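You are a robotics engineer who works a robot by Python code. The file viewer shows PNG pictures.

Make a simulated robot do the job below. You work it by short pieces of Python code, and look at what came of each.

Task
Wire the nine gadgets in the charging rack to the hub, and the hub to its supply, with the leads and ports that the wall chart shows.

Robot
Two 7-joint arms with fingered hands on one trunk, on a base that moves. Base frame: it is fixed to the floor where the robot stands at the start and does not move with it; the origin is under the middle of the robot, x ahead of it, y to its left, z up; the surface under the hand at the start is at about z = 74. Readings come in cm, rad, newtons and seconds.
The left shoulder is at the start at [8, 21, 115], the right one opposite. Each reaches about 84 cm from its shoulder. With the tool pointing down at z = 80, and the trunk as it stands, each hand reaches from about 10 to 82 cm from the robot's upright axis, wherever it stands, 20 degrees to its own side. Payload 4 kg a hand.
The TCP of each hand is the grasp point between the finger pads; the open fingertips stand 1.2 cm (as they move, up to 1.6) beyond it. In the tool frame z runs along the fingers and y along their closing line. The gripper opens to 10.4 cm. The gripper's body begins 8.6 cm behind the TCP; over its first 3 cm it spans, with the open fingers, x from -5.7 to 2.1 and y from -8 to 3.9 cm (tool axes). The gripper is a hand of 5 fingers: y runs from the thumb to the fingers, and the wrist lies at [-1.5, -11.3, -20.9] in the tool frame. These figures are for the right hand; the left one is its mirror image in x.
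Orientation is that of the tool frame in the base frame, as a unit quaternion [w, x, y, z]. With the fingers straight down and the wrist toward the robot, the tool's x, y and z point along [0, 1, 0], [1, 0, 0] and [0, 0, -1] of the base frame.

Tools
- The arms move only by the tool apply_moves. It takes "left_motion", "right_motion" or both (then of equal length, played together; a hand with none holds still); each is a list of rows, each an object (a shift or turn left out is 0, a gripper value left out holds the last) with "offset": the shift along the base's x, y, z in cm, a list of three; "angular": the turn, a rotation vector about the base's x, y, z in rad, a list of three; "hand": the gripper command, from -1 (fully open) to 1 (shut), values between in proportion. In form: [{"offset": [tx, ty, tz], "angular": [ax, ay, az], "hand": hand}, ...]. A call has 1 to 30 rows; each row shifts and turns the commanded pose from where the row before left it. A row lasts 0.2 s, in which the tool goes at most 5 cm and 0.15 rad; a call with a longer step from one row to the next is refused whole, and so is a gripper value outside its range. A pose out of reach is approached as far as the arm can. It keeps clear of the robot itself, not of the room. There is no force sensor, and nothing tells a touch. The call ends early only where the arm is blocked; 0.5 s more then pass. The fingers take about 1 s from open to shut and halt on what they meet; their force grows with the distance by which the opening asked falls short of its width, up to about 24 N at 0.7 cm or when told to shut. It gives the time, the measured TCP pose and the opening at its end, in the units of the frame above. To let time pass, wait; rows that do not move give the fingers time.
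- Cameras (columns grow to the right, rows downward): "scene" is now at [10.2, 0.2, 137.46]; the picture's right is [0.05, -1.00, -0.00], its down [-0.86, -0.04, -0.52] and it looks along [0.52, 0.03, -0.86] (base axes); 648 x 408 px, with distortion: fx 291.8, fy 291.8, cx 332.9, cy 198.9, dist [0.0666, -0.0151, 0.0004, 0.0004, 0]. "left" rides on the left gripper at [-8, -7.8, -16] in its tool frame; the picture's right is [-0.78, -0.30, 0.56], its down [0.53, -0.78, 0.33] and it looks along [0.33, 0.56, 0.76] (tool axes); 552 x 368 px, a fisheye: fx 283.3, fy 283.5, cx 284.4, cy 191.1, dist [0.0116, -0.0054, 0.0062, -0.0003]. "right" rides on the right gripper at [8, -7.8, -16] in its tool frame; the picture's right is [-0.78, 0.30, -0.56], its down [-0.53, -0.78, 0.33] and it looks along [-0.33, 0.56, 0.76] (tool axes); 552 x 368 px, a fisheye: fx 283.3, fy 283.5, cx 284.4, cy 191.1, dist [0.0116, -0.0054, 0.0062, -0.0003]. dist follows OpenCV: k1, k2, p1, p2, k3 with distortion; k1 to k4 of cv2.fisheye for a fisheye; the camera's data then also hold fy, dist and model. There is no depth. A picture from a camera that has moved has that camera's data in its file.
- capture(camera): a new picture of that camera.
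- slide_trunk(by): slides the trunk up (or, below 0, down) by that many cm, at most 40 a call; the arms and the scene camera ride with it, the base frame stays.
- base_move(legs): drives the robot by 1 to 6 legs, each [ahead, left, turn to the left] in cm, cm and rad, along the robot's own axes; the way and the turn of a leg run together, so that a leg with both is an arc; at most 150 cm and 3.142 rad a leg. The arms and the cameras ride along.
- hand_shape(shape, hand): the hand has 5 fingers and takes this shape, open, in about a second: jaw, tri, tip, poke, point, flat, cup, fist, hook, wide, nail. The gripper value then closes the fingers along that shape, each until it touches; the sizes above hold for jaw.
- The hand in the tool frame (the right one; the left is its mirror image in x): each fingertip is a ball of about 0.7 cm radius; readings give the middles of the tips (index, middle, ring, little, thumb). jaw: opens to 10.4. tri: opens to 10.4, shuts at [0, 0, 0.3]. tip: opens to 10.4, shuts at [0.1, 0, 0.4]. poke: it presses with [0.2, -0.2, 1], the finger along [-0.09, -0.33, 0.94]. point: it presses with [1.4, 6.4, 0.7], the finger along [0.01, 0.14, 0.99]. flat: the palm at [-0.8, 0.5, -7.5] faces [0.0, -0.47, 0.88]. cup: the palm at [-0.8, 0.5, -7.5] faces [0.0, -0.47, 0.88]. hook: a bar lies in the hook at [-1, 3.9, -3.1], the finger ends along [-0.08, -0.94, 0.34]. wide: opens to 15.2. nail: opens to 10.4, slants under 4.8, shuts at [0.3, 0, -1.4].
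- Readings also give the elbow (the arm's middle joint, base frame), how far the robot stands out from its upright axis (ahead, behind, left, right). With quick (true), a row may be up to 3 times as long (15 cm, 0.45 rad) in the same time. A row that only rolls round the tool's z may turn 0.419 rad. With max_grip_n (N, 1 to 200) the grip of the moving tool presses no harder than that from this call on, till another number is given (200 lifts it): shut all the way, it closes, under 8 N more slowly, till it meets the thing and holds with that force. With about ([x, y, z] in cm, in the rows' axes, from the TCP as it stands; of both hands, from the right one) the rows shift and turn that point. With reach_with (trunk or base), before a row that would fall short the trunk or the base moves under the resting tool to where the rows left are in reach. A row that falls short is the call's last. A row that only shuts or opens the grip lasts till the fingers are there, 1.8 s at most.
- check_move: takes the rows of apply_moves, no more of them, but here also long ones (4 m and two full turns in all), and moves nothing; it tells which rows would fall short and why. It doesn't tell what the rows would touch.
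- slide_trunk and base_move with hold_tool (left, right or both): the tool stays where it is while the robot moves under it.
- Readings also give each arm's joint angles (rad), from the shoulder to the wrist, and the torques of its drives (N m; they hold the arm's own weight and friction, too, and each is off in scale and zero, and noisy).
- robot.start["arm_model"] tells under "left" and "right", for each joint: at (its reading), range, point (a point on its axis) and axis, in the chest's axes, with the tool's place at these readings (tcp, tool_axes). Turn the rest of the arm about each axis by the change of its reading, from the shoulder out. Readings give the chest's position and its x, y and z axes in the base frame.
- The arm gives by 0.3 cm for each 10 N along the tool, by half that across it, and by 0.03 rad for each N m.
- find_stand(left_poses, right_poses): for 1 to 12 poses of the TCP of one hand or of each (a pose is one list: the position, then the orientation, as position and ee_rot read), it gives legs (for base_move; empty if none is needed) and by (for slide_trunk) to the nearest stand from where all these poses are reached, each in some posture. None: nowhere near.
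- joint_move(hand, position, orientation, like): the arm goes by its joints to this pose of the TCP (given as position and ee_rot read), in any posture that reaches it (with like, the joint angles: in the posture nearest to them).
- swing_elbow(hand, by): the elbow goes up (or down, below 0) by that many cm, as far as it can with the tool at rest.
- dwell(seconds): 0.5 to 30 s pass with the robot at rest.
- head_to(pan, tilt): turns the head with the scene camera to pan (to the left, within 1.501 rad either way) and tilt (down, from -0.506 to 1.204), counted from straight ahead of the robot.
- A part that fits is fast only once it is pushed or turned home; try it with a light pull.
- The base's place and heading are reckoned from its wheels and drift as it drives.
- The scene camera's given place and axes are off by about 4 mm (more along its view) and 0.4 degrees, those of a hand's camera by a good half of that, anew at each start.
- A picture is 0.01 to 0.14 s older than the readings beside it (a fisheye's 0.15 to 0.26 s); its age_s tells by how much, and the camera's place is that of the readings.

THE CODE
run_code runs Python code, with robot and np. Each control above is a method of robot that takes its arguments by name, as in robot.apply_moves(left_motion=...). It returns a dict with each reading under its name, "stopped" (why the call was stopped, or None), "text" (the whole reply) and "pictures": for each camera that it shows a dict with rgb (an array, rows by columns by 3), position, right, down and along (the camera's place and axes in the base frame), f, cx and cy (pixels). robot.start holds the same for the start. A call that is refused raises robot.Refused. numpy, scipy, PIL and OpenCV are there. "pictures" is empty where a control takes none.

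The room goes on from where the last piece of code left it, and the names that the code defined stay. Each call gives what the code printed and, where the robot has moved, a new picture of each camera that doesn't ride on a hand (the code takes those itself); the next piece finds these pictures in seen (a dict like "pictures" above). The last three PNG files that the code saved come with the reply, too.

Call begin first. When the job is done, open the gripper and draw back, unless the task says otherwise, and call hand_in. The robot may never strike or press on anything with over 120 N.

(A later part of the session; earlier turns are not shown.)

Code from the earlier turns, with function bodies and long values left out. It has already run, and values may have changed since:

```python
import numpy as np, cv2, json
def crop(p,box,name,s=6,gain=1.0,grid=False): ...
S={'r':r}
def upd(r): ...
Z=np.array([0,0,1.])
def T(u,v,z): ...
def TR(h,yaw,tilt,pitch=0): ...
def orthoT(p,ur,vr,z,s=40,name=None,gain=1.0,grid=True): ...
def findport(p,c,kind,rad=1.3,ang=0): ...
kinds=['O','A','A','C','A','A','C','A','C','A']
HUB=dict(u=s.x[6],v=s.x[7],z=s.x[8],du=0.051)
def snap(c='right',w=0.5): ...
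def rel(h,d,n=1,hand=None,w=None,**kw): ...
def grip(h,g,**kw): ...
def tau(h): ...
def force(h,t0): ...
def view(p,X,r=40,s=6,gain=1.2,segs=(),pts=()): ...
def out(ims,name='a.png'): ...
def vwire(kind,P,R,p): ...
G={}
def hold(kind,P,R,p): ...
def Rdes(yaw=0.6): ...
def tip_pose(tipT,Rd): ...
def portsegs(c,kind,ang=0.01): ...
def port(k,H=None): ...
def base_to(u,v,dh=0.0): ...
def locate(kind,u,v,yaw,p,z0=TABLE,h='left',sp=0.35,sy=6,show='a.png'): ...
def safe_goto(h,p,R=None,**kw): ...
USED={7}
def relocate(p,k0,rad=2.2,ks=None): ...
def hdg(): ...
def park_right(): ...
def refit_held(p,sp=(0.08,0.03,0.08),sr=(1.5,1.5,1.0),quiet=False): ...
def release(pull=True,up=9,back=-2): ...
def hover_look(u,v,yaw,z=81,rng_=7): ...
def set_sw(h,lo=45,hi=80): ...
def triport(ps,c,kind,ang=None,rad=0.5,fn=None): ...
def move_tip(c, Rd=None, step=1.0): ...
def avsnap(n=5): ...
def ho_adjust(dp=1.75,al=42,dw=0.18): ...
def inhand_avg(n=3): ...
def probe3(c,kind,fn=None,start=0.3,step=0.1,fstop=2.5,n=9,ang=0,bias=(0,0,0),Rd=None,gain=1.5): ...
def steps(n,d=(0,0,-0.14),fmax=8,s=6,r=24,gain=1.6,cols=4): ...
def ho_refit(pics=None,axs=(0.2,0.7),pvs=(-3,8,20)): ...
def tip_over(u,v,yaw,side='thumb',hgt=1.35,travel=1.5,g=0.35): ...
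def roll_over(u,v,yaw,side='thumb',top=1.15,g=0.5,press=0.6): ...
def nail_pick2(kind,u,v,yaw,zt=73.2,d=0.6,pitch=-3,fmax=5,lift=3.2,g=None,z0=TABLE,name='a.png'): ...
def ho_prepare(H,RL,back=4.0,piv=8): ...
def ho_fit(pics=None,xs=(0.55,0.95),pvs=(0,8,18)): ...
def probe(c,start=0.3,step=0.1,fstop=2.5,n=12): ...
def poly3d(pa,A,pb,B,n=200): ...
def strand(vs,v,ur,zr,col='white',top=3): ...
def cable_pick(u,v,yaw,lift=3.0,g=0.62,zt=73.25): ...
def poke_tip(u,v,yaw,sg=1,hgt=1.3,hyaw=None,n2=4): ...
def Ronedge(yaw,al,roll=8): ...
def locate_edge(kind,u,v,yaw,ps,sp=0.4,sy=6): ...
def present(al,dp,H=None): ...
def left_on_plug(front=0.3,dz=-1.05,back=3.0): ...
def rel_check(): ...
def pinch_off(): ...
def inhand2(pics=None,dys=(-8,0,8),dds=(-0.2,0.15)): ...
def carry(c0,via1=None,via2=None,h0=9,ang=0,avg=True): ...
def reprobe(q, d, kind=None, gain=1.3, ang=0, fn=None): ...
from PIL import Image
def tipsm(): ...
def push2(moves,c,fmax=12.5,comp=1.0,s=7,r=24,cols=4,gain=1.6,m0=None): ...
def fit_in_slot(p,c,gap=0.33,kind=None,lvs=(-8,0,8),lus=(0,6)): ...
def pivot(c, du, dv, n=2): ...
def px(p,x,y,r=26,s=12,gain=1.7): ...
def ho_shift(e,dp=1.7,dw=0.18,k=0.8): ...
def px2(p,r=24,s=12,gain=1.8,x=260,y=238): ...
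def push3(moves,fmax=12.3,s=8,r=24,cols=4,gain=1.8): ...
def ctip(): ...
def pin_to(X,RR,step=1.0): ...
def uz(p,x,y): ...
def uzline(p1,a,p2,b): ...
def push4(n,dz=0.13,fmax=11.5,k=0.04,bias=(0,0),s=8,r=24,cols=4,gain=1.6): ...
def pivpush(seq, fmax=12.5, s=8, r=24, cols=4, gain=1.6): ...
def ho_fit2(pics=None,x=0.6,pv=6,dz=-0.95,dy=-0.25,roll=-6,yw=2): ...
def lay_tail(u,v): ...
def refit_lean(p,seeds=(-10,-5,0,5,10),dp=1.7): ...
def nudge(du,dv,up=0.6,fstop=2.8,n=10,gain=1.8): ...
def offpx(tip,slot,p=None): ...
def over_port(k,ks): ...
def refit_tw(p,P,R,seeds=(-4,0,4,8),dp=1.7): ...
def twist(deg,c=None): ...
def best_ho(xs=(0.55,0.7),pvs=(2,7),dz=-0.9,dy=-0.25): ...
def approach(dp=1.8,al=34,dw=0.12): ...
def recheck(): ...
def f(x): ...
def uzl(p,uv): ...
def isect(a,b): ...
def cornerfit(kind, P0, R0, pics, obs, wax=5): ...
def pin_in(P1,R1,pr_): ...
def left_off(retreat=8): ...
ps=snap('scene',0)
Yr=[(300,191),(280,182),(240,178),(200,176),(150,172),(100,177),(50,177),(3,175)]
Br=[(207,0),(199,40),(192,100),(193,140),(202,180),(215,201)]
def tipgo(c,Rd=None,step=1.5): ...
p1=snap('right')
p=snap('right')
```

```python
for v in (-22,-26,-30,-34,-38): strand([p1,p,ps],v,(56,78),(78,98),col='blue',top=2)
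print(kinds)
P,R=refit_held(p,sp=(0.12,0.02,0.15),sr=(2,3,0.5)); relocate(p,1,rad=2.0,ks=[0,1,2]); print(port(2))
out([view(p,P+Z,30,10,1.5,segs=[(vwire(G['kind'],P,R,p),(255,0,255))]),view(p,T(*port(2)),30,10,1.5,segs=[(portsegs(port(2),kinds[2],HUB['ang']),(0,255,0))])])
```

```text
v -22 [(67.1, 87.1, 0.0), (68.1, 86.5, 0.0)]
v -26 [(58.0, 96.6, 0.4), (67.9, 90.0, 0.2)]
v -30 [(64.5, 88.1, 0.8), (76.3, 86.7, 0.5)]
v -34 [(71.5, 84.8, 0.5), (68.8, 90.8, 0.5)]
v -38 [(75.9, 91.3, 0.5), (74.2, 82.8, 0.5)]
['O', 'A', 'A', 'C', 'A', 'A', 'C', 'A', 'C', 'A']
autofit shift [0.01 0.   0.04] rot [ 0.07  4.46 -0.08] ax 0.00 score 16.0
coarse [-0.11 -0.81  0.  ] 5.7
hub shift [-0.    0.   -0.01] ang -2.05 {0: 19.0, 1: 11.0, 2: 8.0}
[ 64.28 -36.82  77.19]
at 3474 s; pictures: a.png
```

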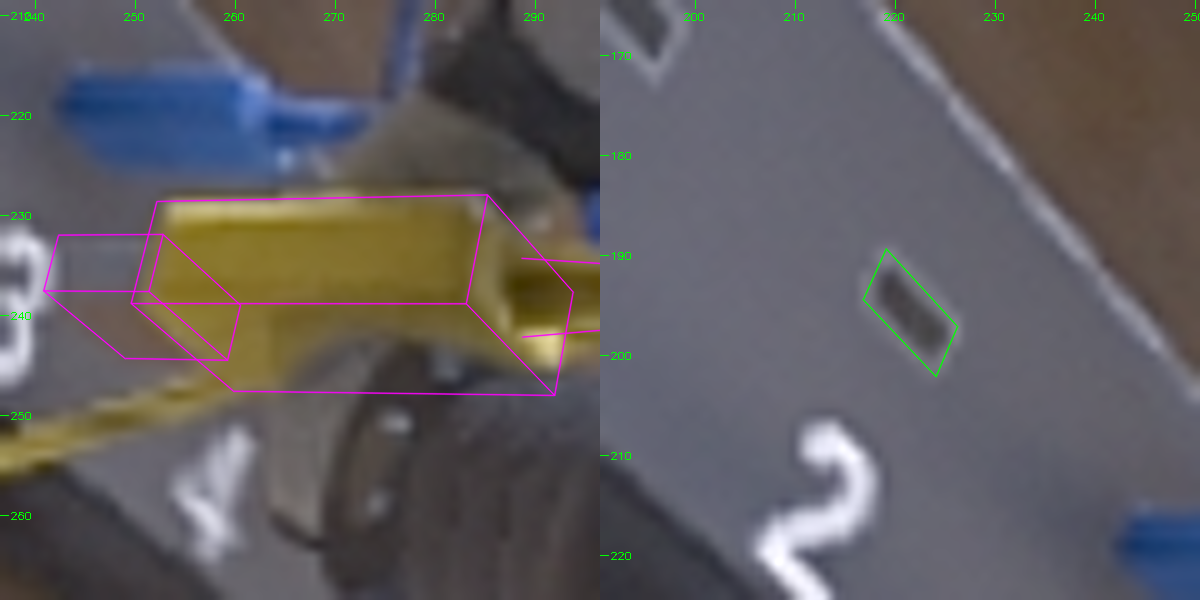

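```python
c0=port(2)
res=refit_lean(p); hold(G['kind'],res[0][1],res[0][2],p)
p=move_tip(c0+[-6,1.5,3],Rdes(-1.5))
res=refit_lean(p); r2_=refit_tw(p,res[0][1],res[0][2]); P,R=r2_[0][1:]
out([view(p,P+Z,30,10,1.5,segs=[(vwire(G['kind'],P,R,p),(255,0,255))]),view(p,P+Z,30,10,1.5)])
Image.fromarray(p['rgb']).resize((1104,736),Image.LANCZOS).save('b.png')
```

```text
-10 14.7 up [0.07 0.09 0.99] w [ 0.    1.   -0.09] tip shift [ 0.05 -0.23  0.01]
-5 16.0 up [0.07 0.05 1.  ] w [ 0.01  1.   -0.05] tip shift [ 0.01 -0.12  0.01]
0 17.0 up [0.08 0.01 1.  ] w [-0.    1.   -0.01] tip shift [ 0.   -0.02 -0.  ]
5 16.0 up [ 0.09 -0.02  1.  ] w [-0.    1.    0.02] tip shift [-0.03  0.06  0.  ]
10 15.4 up [ 0.14 -0.12  0.98] w [0.01 0.99 0.12] tip shift [-0.13  0.29  0.1 ]
-10 17.4 up [-0.03  0.13  0.99] w [-0.01  0.99 -0.13] tip shift [-0.   -0.37 -0.03]
-5 17.6 up [-0.02  0.06  1.  ] w [-0.01  1.   -0.06] tip shift [-0.06 -0.16  0.03]
0 18.9 up [ 0. -0.  1.] w [0.03 1.   0.  ] tip shift [-0.03 -0.02  0.  ]
5 17.4 up [ 0.   -0.08  1.  ] w [-0.02  1.    0.08] tip shift [-0.13  0.18  0.09]
10 16.6 up [ 0.01 -0.14  0.99] w [0.02 0.99 0.14] tip shift [-0.1   0.33  0.1 ]
-4 18.8 up [ 0. -0.  1.] w [-0.06  1.    0.  ]
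0 18.9 up [0. 0. 1.] w [ 0.03  1.   -0.  ]
4 17.8 up [-0.  0.  1.] w [ 0.09  1.   -0.  ]
8 17.5 up [0. 0. 1.] w [ 0.14  0.99 -0.  ]
at 3476 s; pictures: scene, a.png, b.png
```

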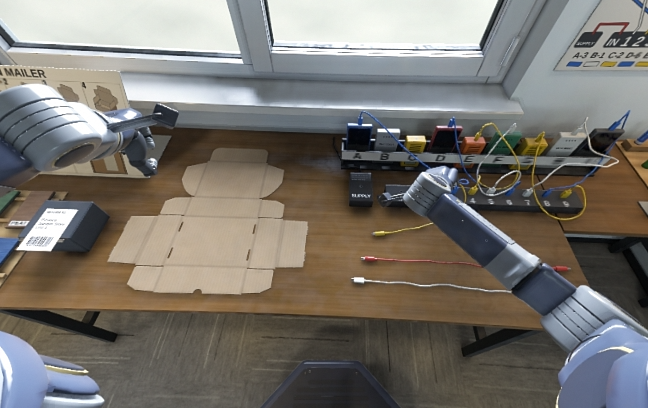

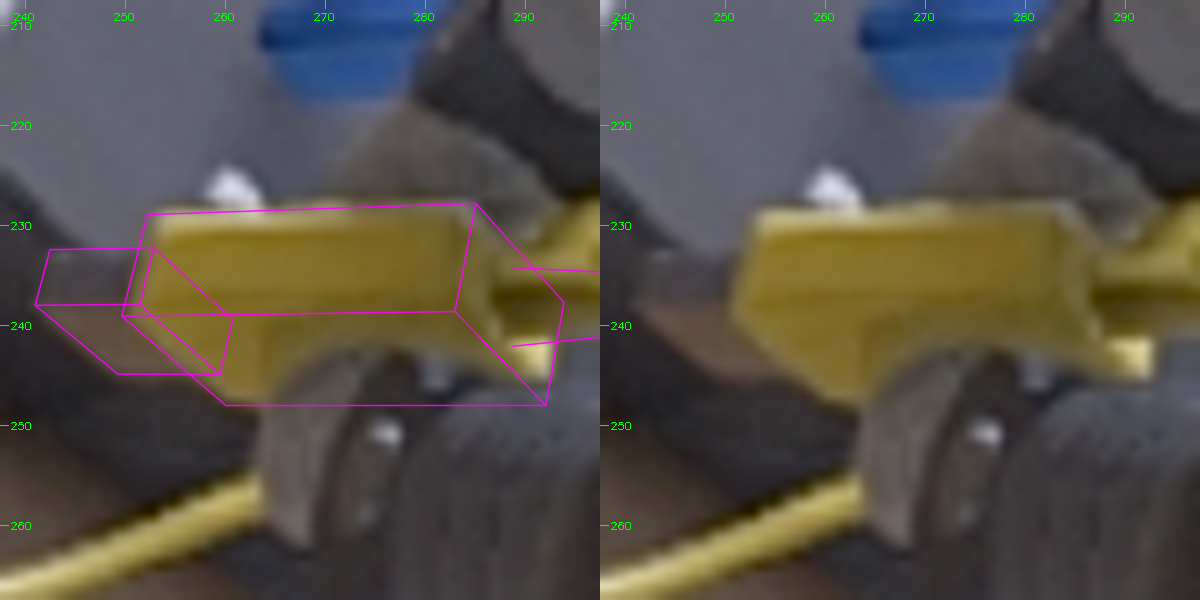

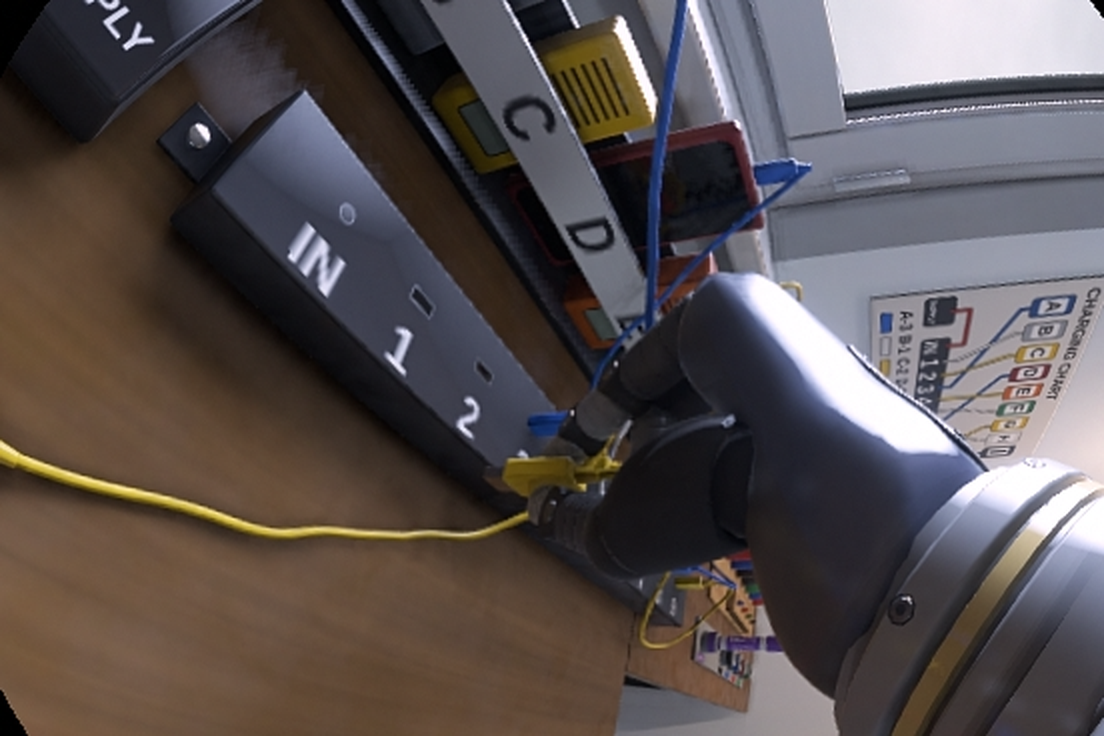

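```python
hold(G['kind'],P,R,p); upd(robot.dwell(seconds=0.5)); t0=tau('right'); ps_=[p]
for d in ((-4.5,0,2.0),(-3,0,2.0),(-1.5,0,2.0),(0,0,2.2)):
    ps_.append(move_tip(c0+d,step=1.0)); print(d,force('right',t0))
X=triport(ps_,np.array(c0),'A',HUB['ang'],0.4,findport); c=X
p=ps_[-1]; Image.fromarray(p['rgb']).resize((1104,736),Image.LANCZOS).save('b.png')
out([view(q,T(*X),20,6,1.5,segs=[(portsegs(X,'A',HUB['ang']),(0,255,0))]) for q in ps_])
```

```text
(-4.5, 0, 2.0) [-0.02  0.02  0.01]
(-3, 0, 2.0) [-0.58  0.39  0.41]
(-1.5, 0, 2.0) [-0.76  0.38  0.4 ]
(0, 0, 2.2) [-1.13  0.72  0.21]
tri [ 64.22 -36.78  77.28] d [-0.06  0.04  0.09] res [0.124, 0.046, 0.081, 0.101, 0.026] sc [18, 21, 26, 30, 34]
at 3484 s; pictures: scene, b.png, a.png
```

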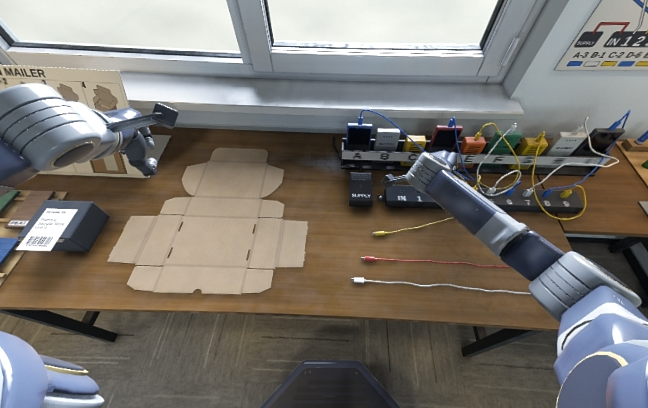

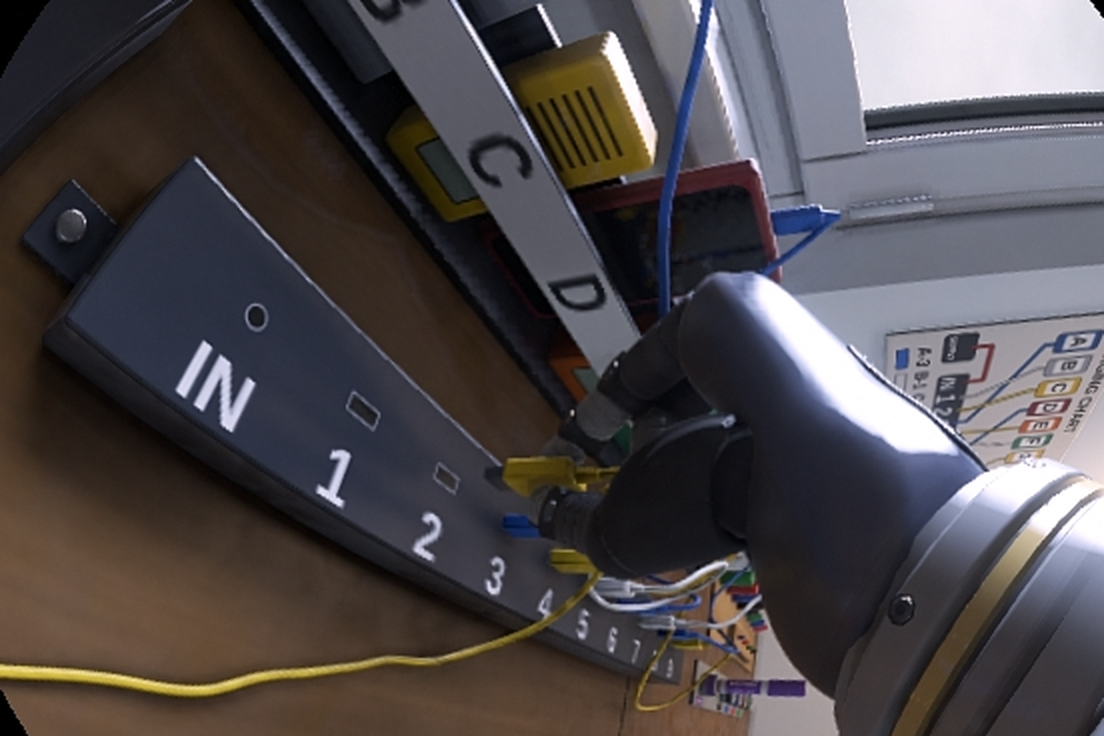

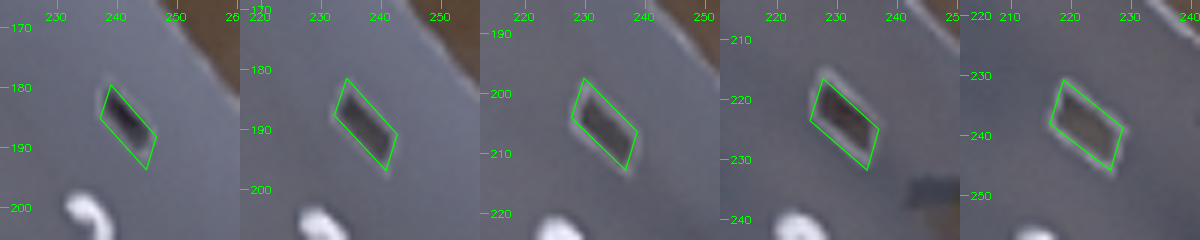

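```python
q=probe3(c,'A',fn=findport,Rd=Rdes(-1.6),ang=HUB['ang']); print(q)
```

```text
pic-CMD sd [0.07 0.12 0.04] local [0.   0.15 0.  ] 28 tilt [-0.02 -0.01 -1.  ]
[[ 0.2   0.1   0.   -0.1  -0.2  -0.3  -0.4 ]
 [ 0.11 -0.12 -0.62  1.25  1.32  2.45  5.11]]
[ 64.23 -36.6   77.19]
at 3499 s; pictures: scene, a.png
```

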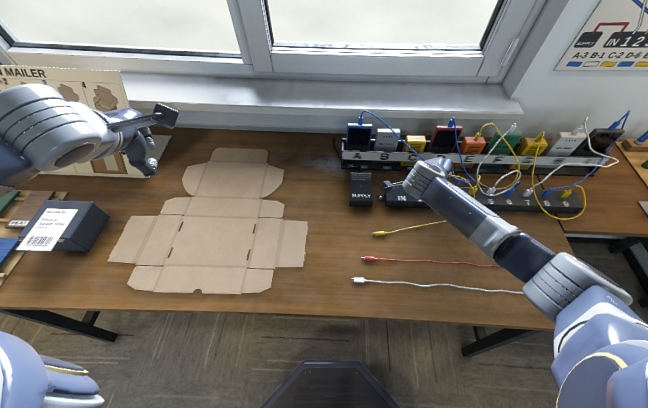

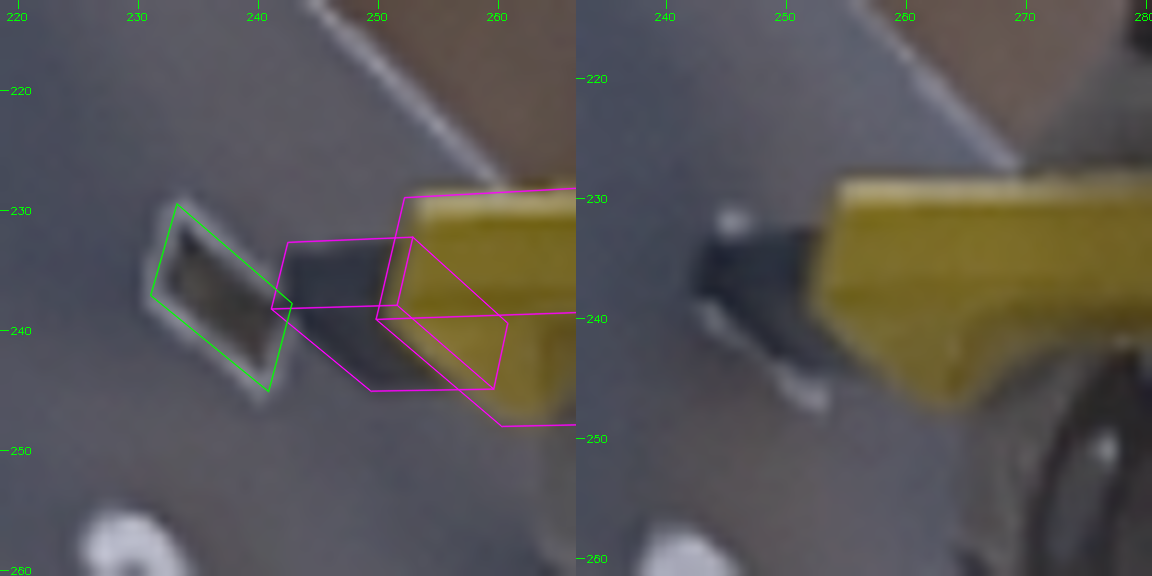

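```python
d=offpx((247.2,238.7),(249.2,239.7))
nudge(d[0],d[1],up=0.7)
```

```text
slot-tip [ 0.04 -0.28  0.  ]
[[ 0.45  0.35  0.25  0.15  0.05 -0.05 -0.15]
 [-0.01 -0.75  0.08  0.21  2.17  2.56  4.13]] [-0.44 -0.21  4.13]
at 3508 s; pictures: scene, a.png
```

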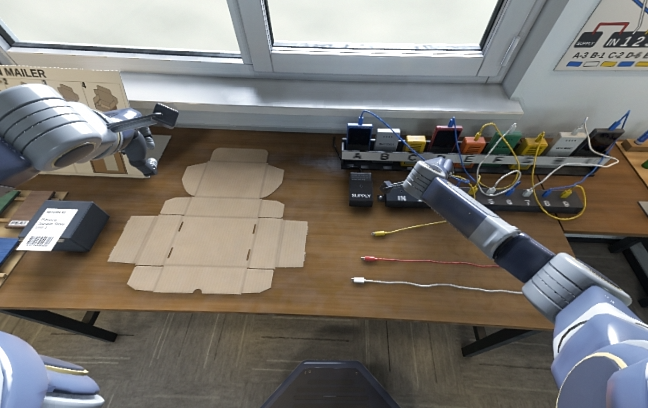

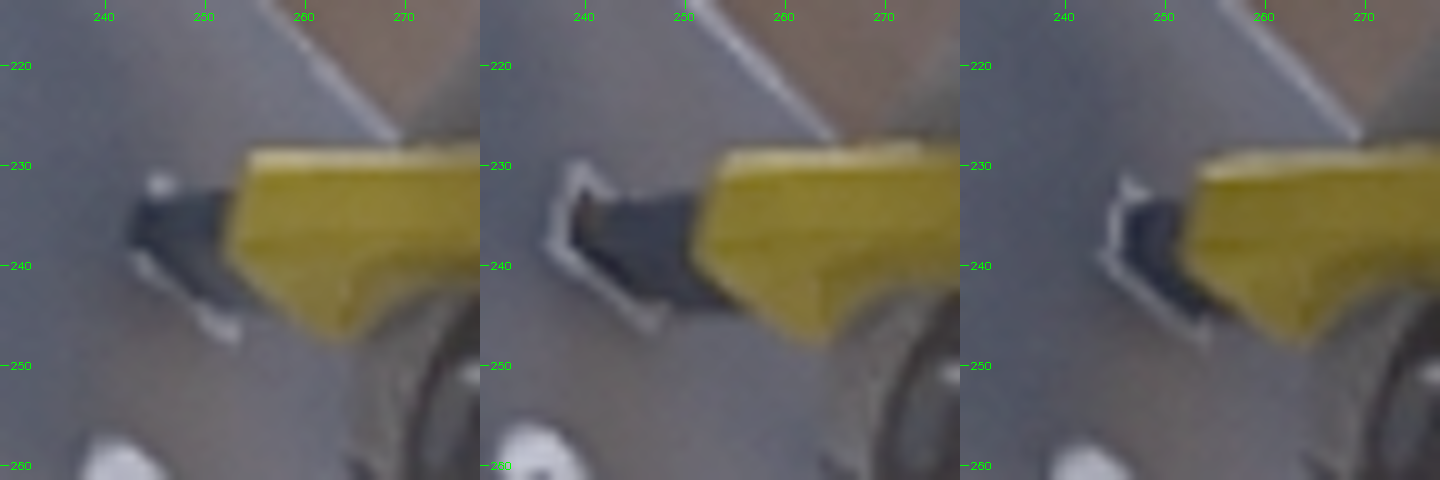

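```python
pivpush([(-0.8,0.5,0.12),(-0.8,0.5,0.12),(-0.7,0.5,0.12),(-0.6,0.5,0.12),(-0.5,0.5,0.12),(-0.5,0.5,0.1)],fmax=11.5)
```

```text
[[-0.4 -0.   0.3  0.2  0.7 -0.1]
 [-0.3 -0.2 -0.4 -0.5  0.1  0.3]
 [ 5.5  6.3  7.5  8.4  9.  10.8]] thumb [-0.32, -0.97, 0.32] idx [0.08, 0.77, 0.38]
at 3514 s; pictures: scene, a.png
```

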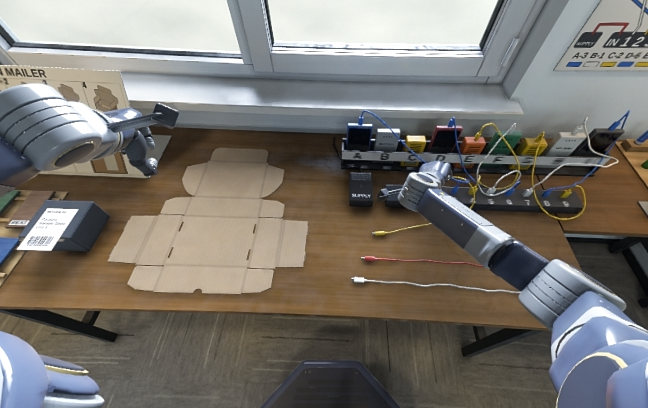

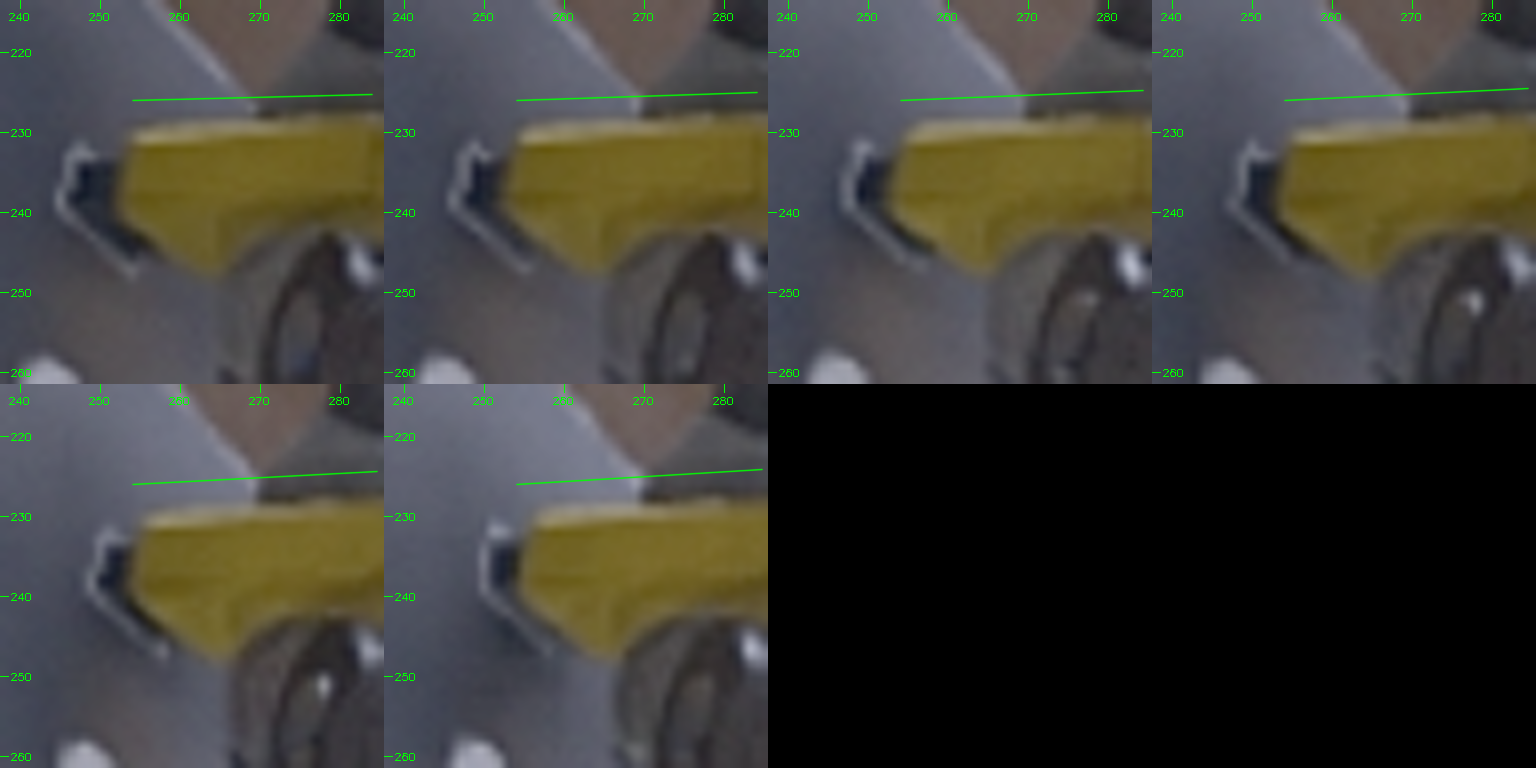

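```python
pivpush([(-0.3,0.5,0.1),(-0.3,0.5,0.1),(-0.3,0.5,0.1),(-0.2,0.5,0.08)],fmax=12.2)
```

```text
[[-0.1  0.3  0.1  0.8]
 [-0.4 -0.4 -0.2  0.1]
 [11.5 10.9 11.9  8.5]] thumb [-0.43, -0.84, 0.17] idx [0.1, 0.87, 0.4]
at 3518 s; pictures: scene, a.png
```

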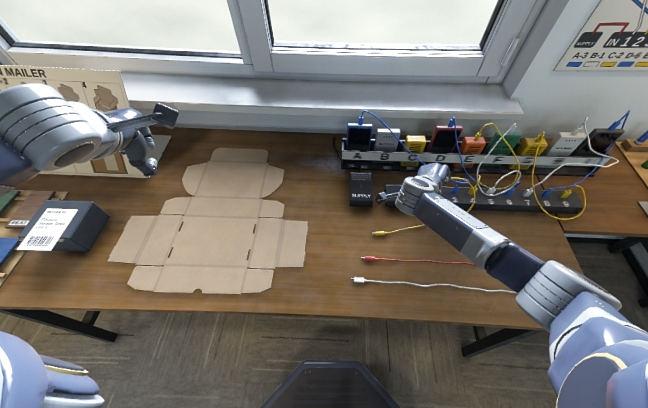

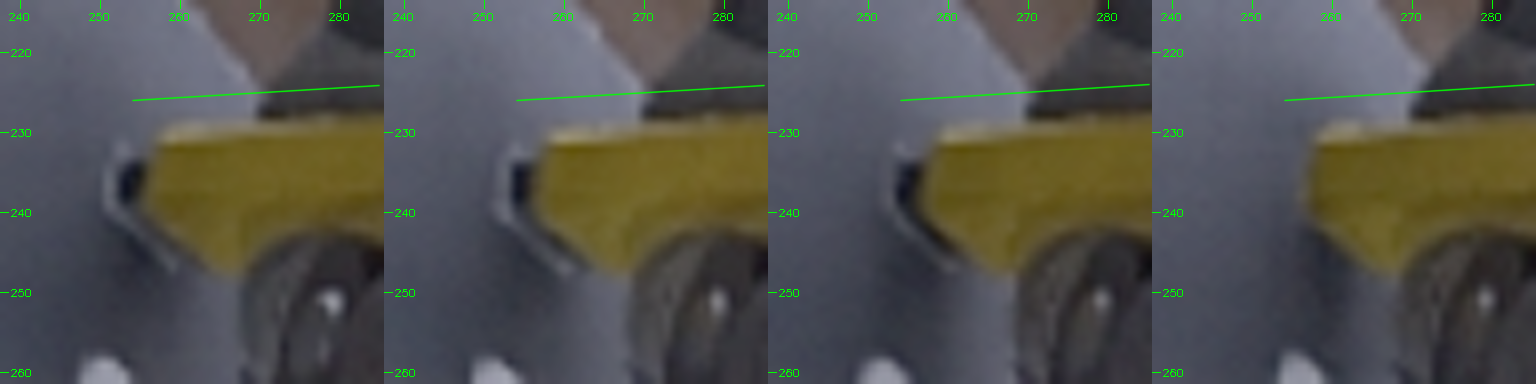

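```python
pivpush([(0,0,0.06)],fmax=11.8)
p=release(pull=True,up=6,back=-2); USED.add(2)
Image.fromarray(p['rgb']).resize((828,552),Image.LANCZOS).save('b.png')
```

```text
[[0.7]
 [0.2]
 [8.7]] thumb [-0.43, -0.84, 0.17] idx [0.1, 0.87, 0.4]
pull [5.4, 3.4, -3.9]
at 3529 s; pictures: scene, a.png, b.png
```

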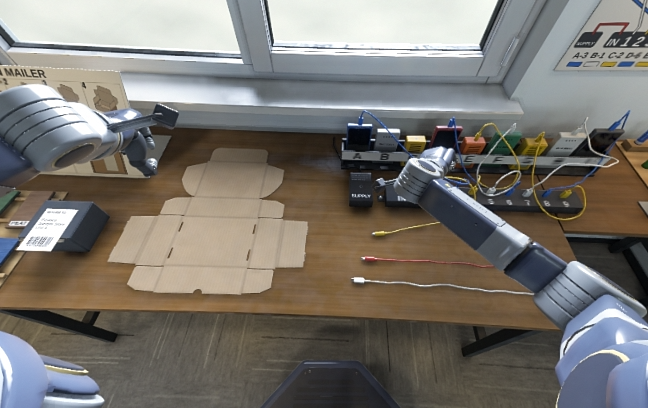

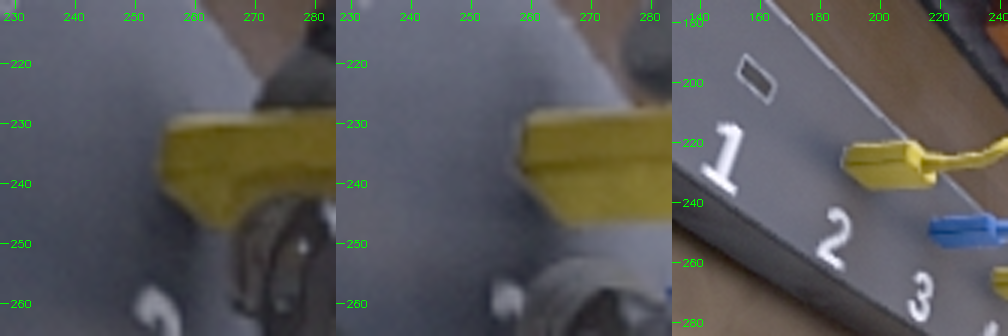

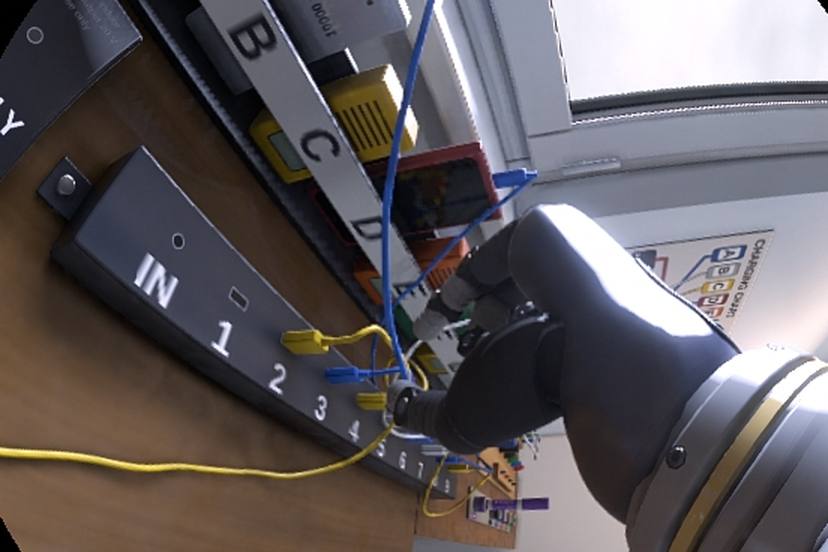

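```python
rel('right',(-5,0,8),4); p=snap('right'); Image.fromarray(crop(p,(90,120,330,330),None,5,1.4)).save('b.png')
park_right(); p=snap('scene'); Image.fromarray(crop(p,(340,105,520,250),None,6,1.3)).save('a.png')
```

```text
at 3534 s; pictures: scene, b.png, a.png
```

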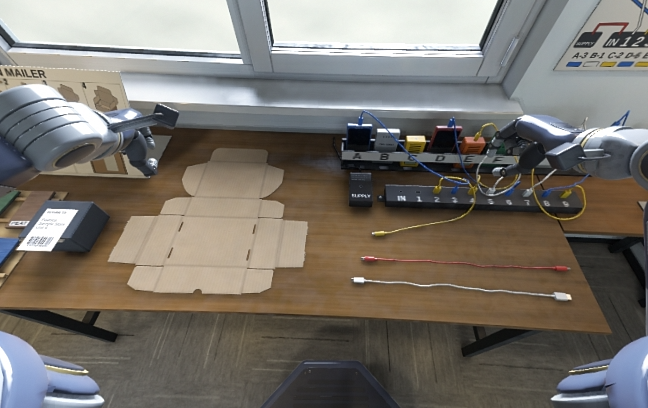

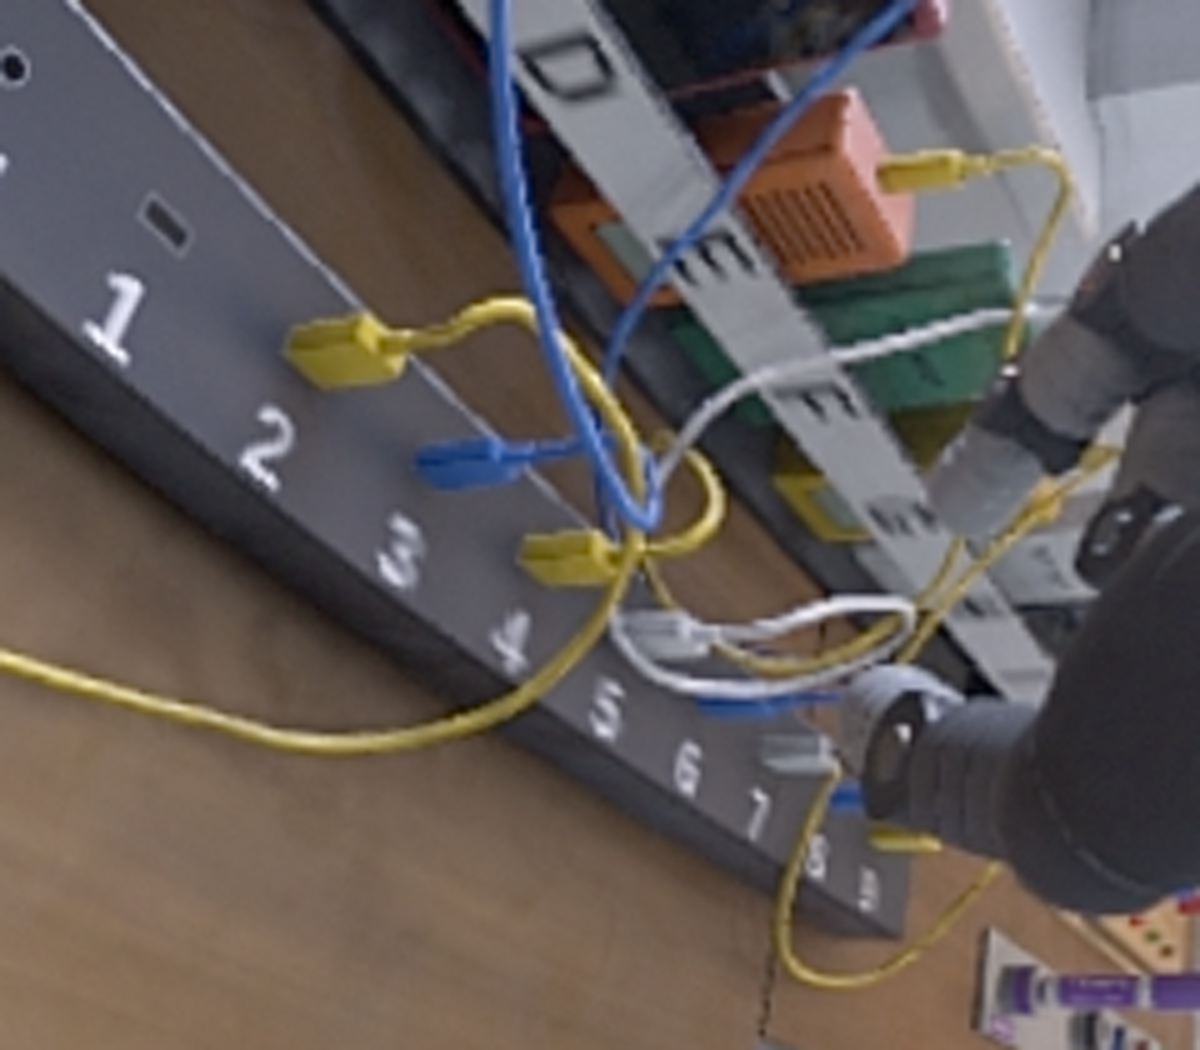

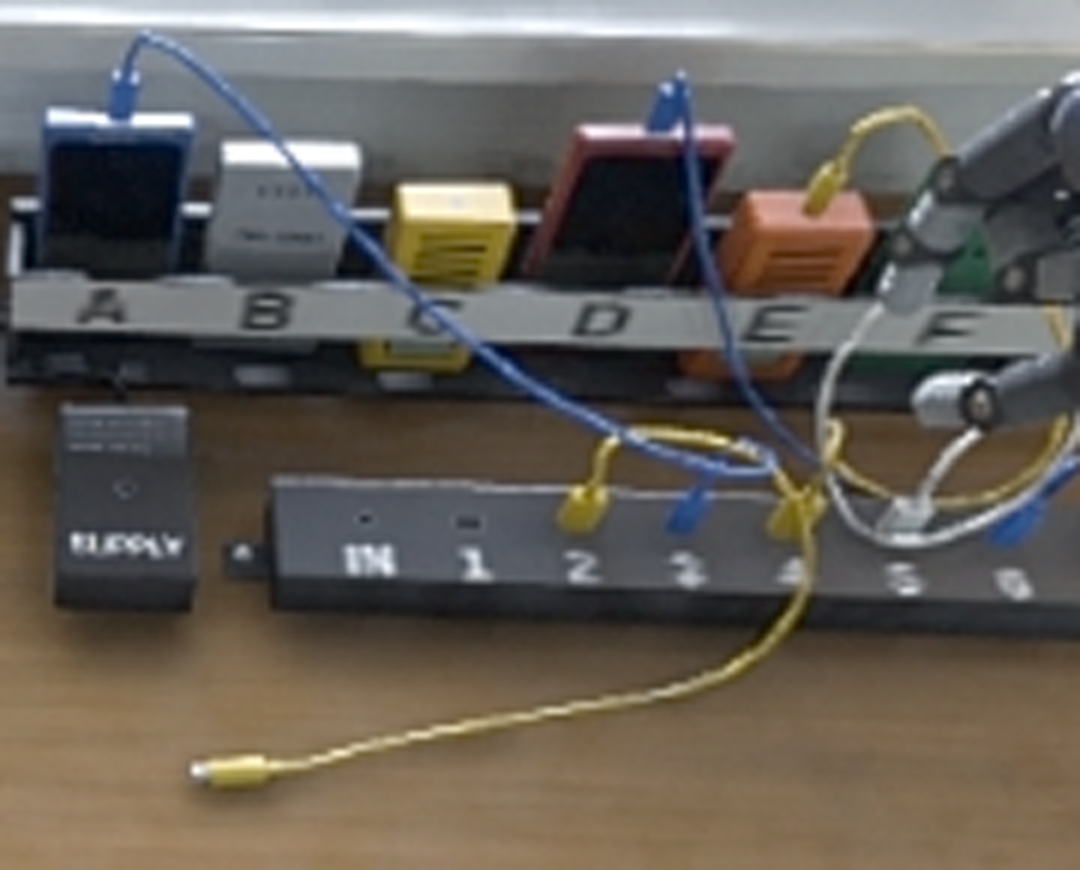

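```python
base_to(3,-24); 
ps=snap('scene'); 
orthoT(ps,(44,60),(-28,-8),74.7,36,'a.png',gain=1.2)
p=hover_look(51.5,-17.5,0)
```

```text
base (array([  3.89, -24.58]), np.float64(0.002137672084470632))
left tcp [ 52.57 -14.3   81.04] q [ 0.68  1.07 -2.    1.69  0.25 -1.11  1.51] elb [ 31.44  15.13 109.66] sw 82 open 2.61
at 3540 s; pictures: scene, a.png, b.png
```

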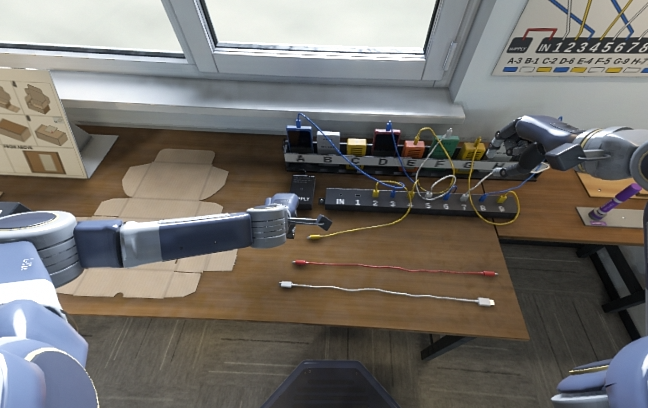

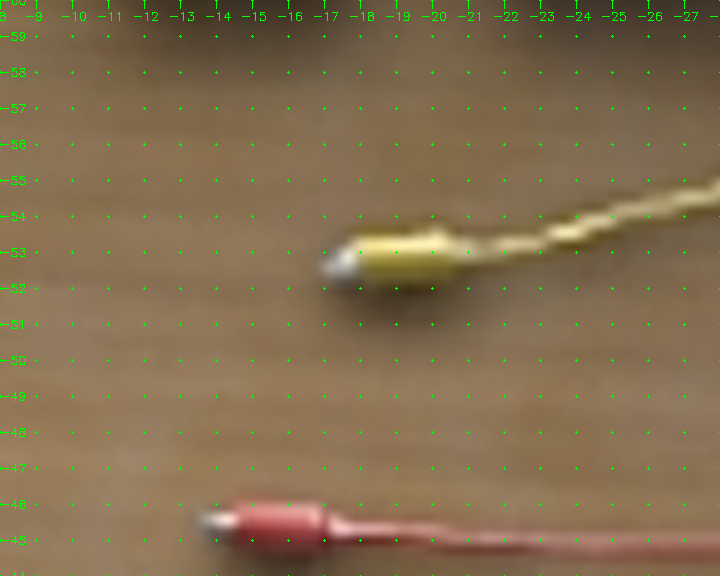

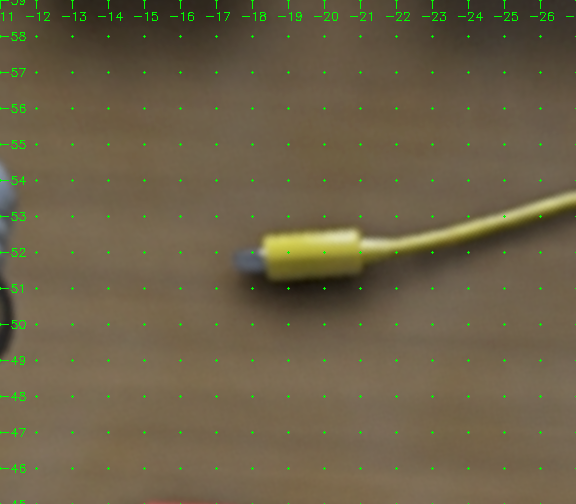

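```python
set_sw('left',45,70); p=snap('left'); L=locate('O',51.85,-18.3,4,p,show='b.png')
nail_pick2('O',*L,d=0.7)
```

```text
left tcp [ 52.49 -14.27  81.06] q [ 0.77  0.88 -1.87  1.69  0.16 -1.15  1.29] elb [ 27.54  14.07 104.86] sw 66 open 2.61
plug at [ 51.85 -18.38  74.7 ] yaw 5.4 score 23.4
plug at [ 51.5  -18.64  74.7 ] yaw 5.4 score 15.8
corr [-0.35 -0.26] touch: lag 0.02 0.14 [-1.39 -0.28  3.3 ] [74.82 74.7 ]
grip 0.81
lifted, opening 0.49
at 3551 s; pictures: scene, b.png, a.png
```

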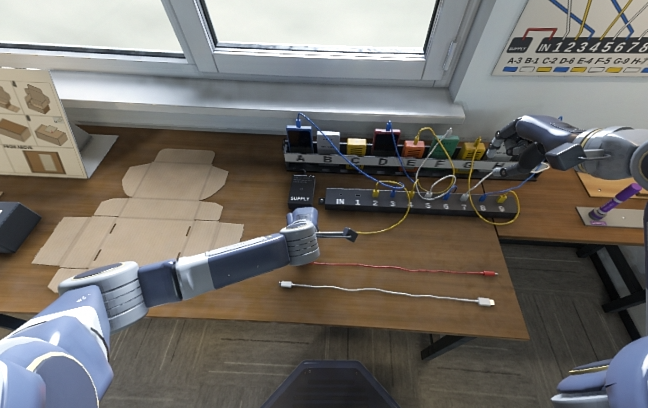

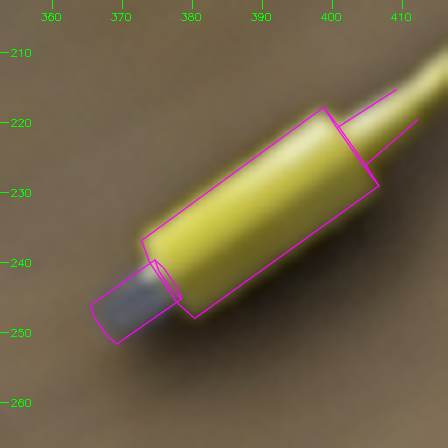

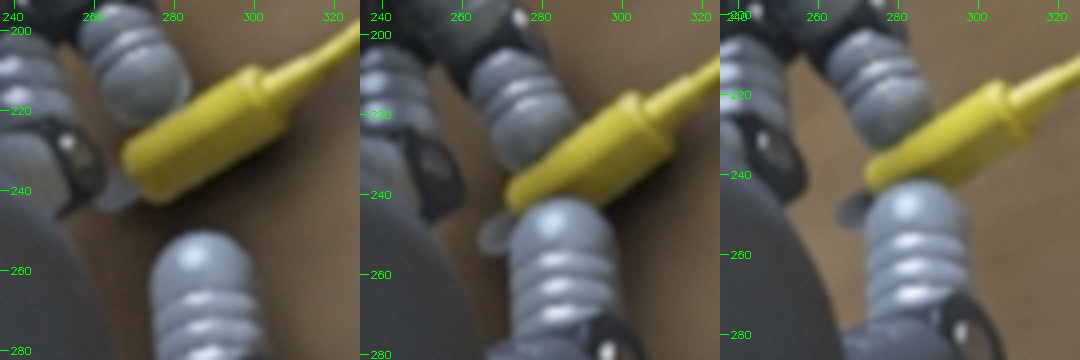

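```python
rel('left',(1,-1,7),5); print(S['r']['left_opening'])
ho_prepare(T(53.5,-21,88),TR('left',hdg()-18,-10,-35))
best_ho(xs=(0.5,0.7),pvs=(2,10,18),dz=-0.85)
```

```text
0.49
left tcp [ 53.38 -20.84  87.73] q [ 1.02  0.77 -2.12  1.78 -0.67 -0.71  1.71] elb [ 21.4   15.47 102.73] sw 61 open 0.49
right tcp [ 54.52 -25.34  90.67] q [ 0.44  0.82 -0.99  1.25  1.16 -1.47  1.34] elb [ 30.52 -55.69 102.39] sw 40 open 2.85
score 19.6 in left tool [ 0.45 -0.25 -0.85] rot [-6.    0.18  3.9 ] ax -0.22 open 0.35
a [ 0.35  0.93 -0.13]
right {'lit': [51, -31, 88], 'litk': [52, -35, 91], 'idxk': [58, -32, 92], 'thb': [55, -27, 97], 'wrist': [51, -37, 110], 'cam': [60, -31, 109]}
score 21.0 in left tool [ 0.45 -0.3  -0.91] rot [-5.98  1.64  2.96] ax -0.22
score 17.5 in left tool [ 0.48 -0.31 -1.02] rot [-5.93  5.76  2.09] ax -0.20
score 14.2 in left tool [ 0.61 -0.33 -0.89] rot [-6.44 16.53 -0.89] ax -0.11
score 20.4 in left tool [ 0.55 -0.31 -0.94] rot [-6.    2.59  2.58] ax -0.27
score 15.6 in left tool [ 0.67 -0.28 -0.92] rot [-6.19  9.47 -0.21] ax -0.22
score 14.3 in left tool [ 0.67 -0.32 -0.87] rot [-6.43 16.08 -0.86] ax -0.15
at 3561 s; pictures: scene, a.png
```

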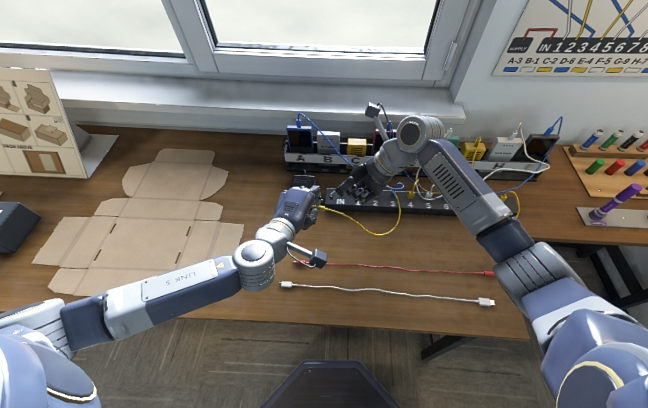

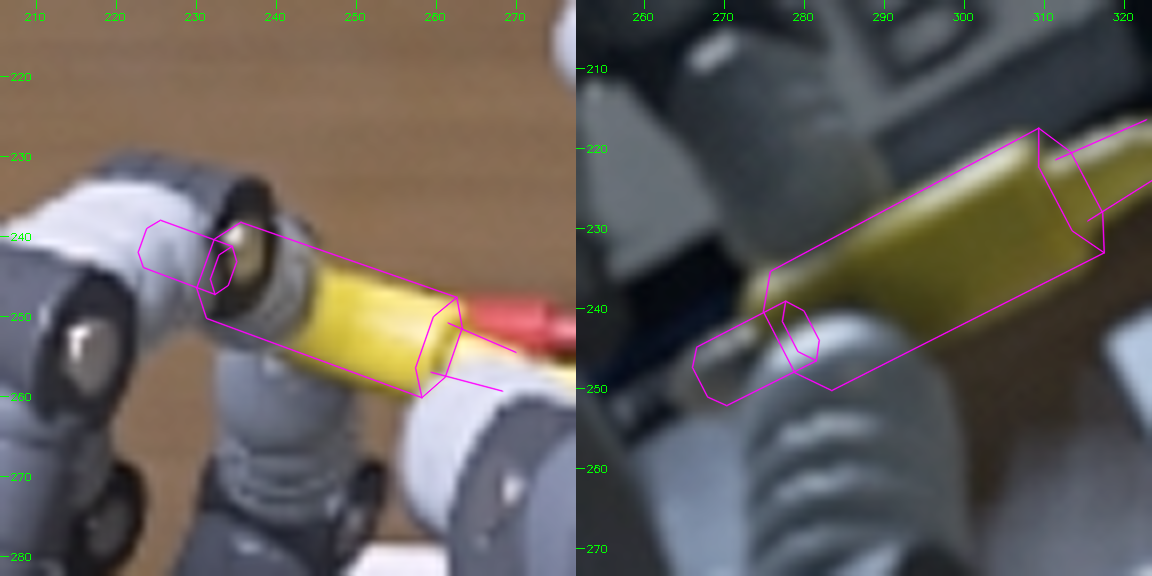

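```python
r=ho_fit2(S['pics'],x=0.6,dz=-0.9,pv=2,dy=-0.3)
grip('right',0.42,max_grip_n=200)
e=approach(dp=1.8,al=32,dw=0.1); print(S['r']['left_opening'])
```

```text
score 21.3 in left tool [ 0.51 -0.34 -0.96] rot [-6.01  2.95  2.18] ax -0.24
left opening 0.36
score 21.3 ax -0.17 PIN in plug frame [-1.65  0.17  0.08] axis vs natural [ 0.98 -0.18 -0.02]
0.36
at 3565 s; pictures: scene, a.png, b.png
```

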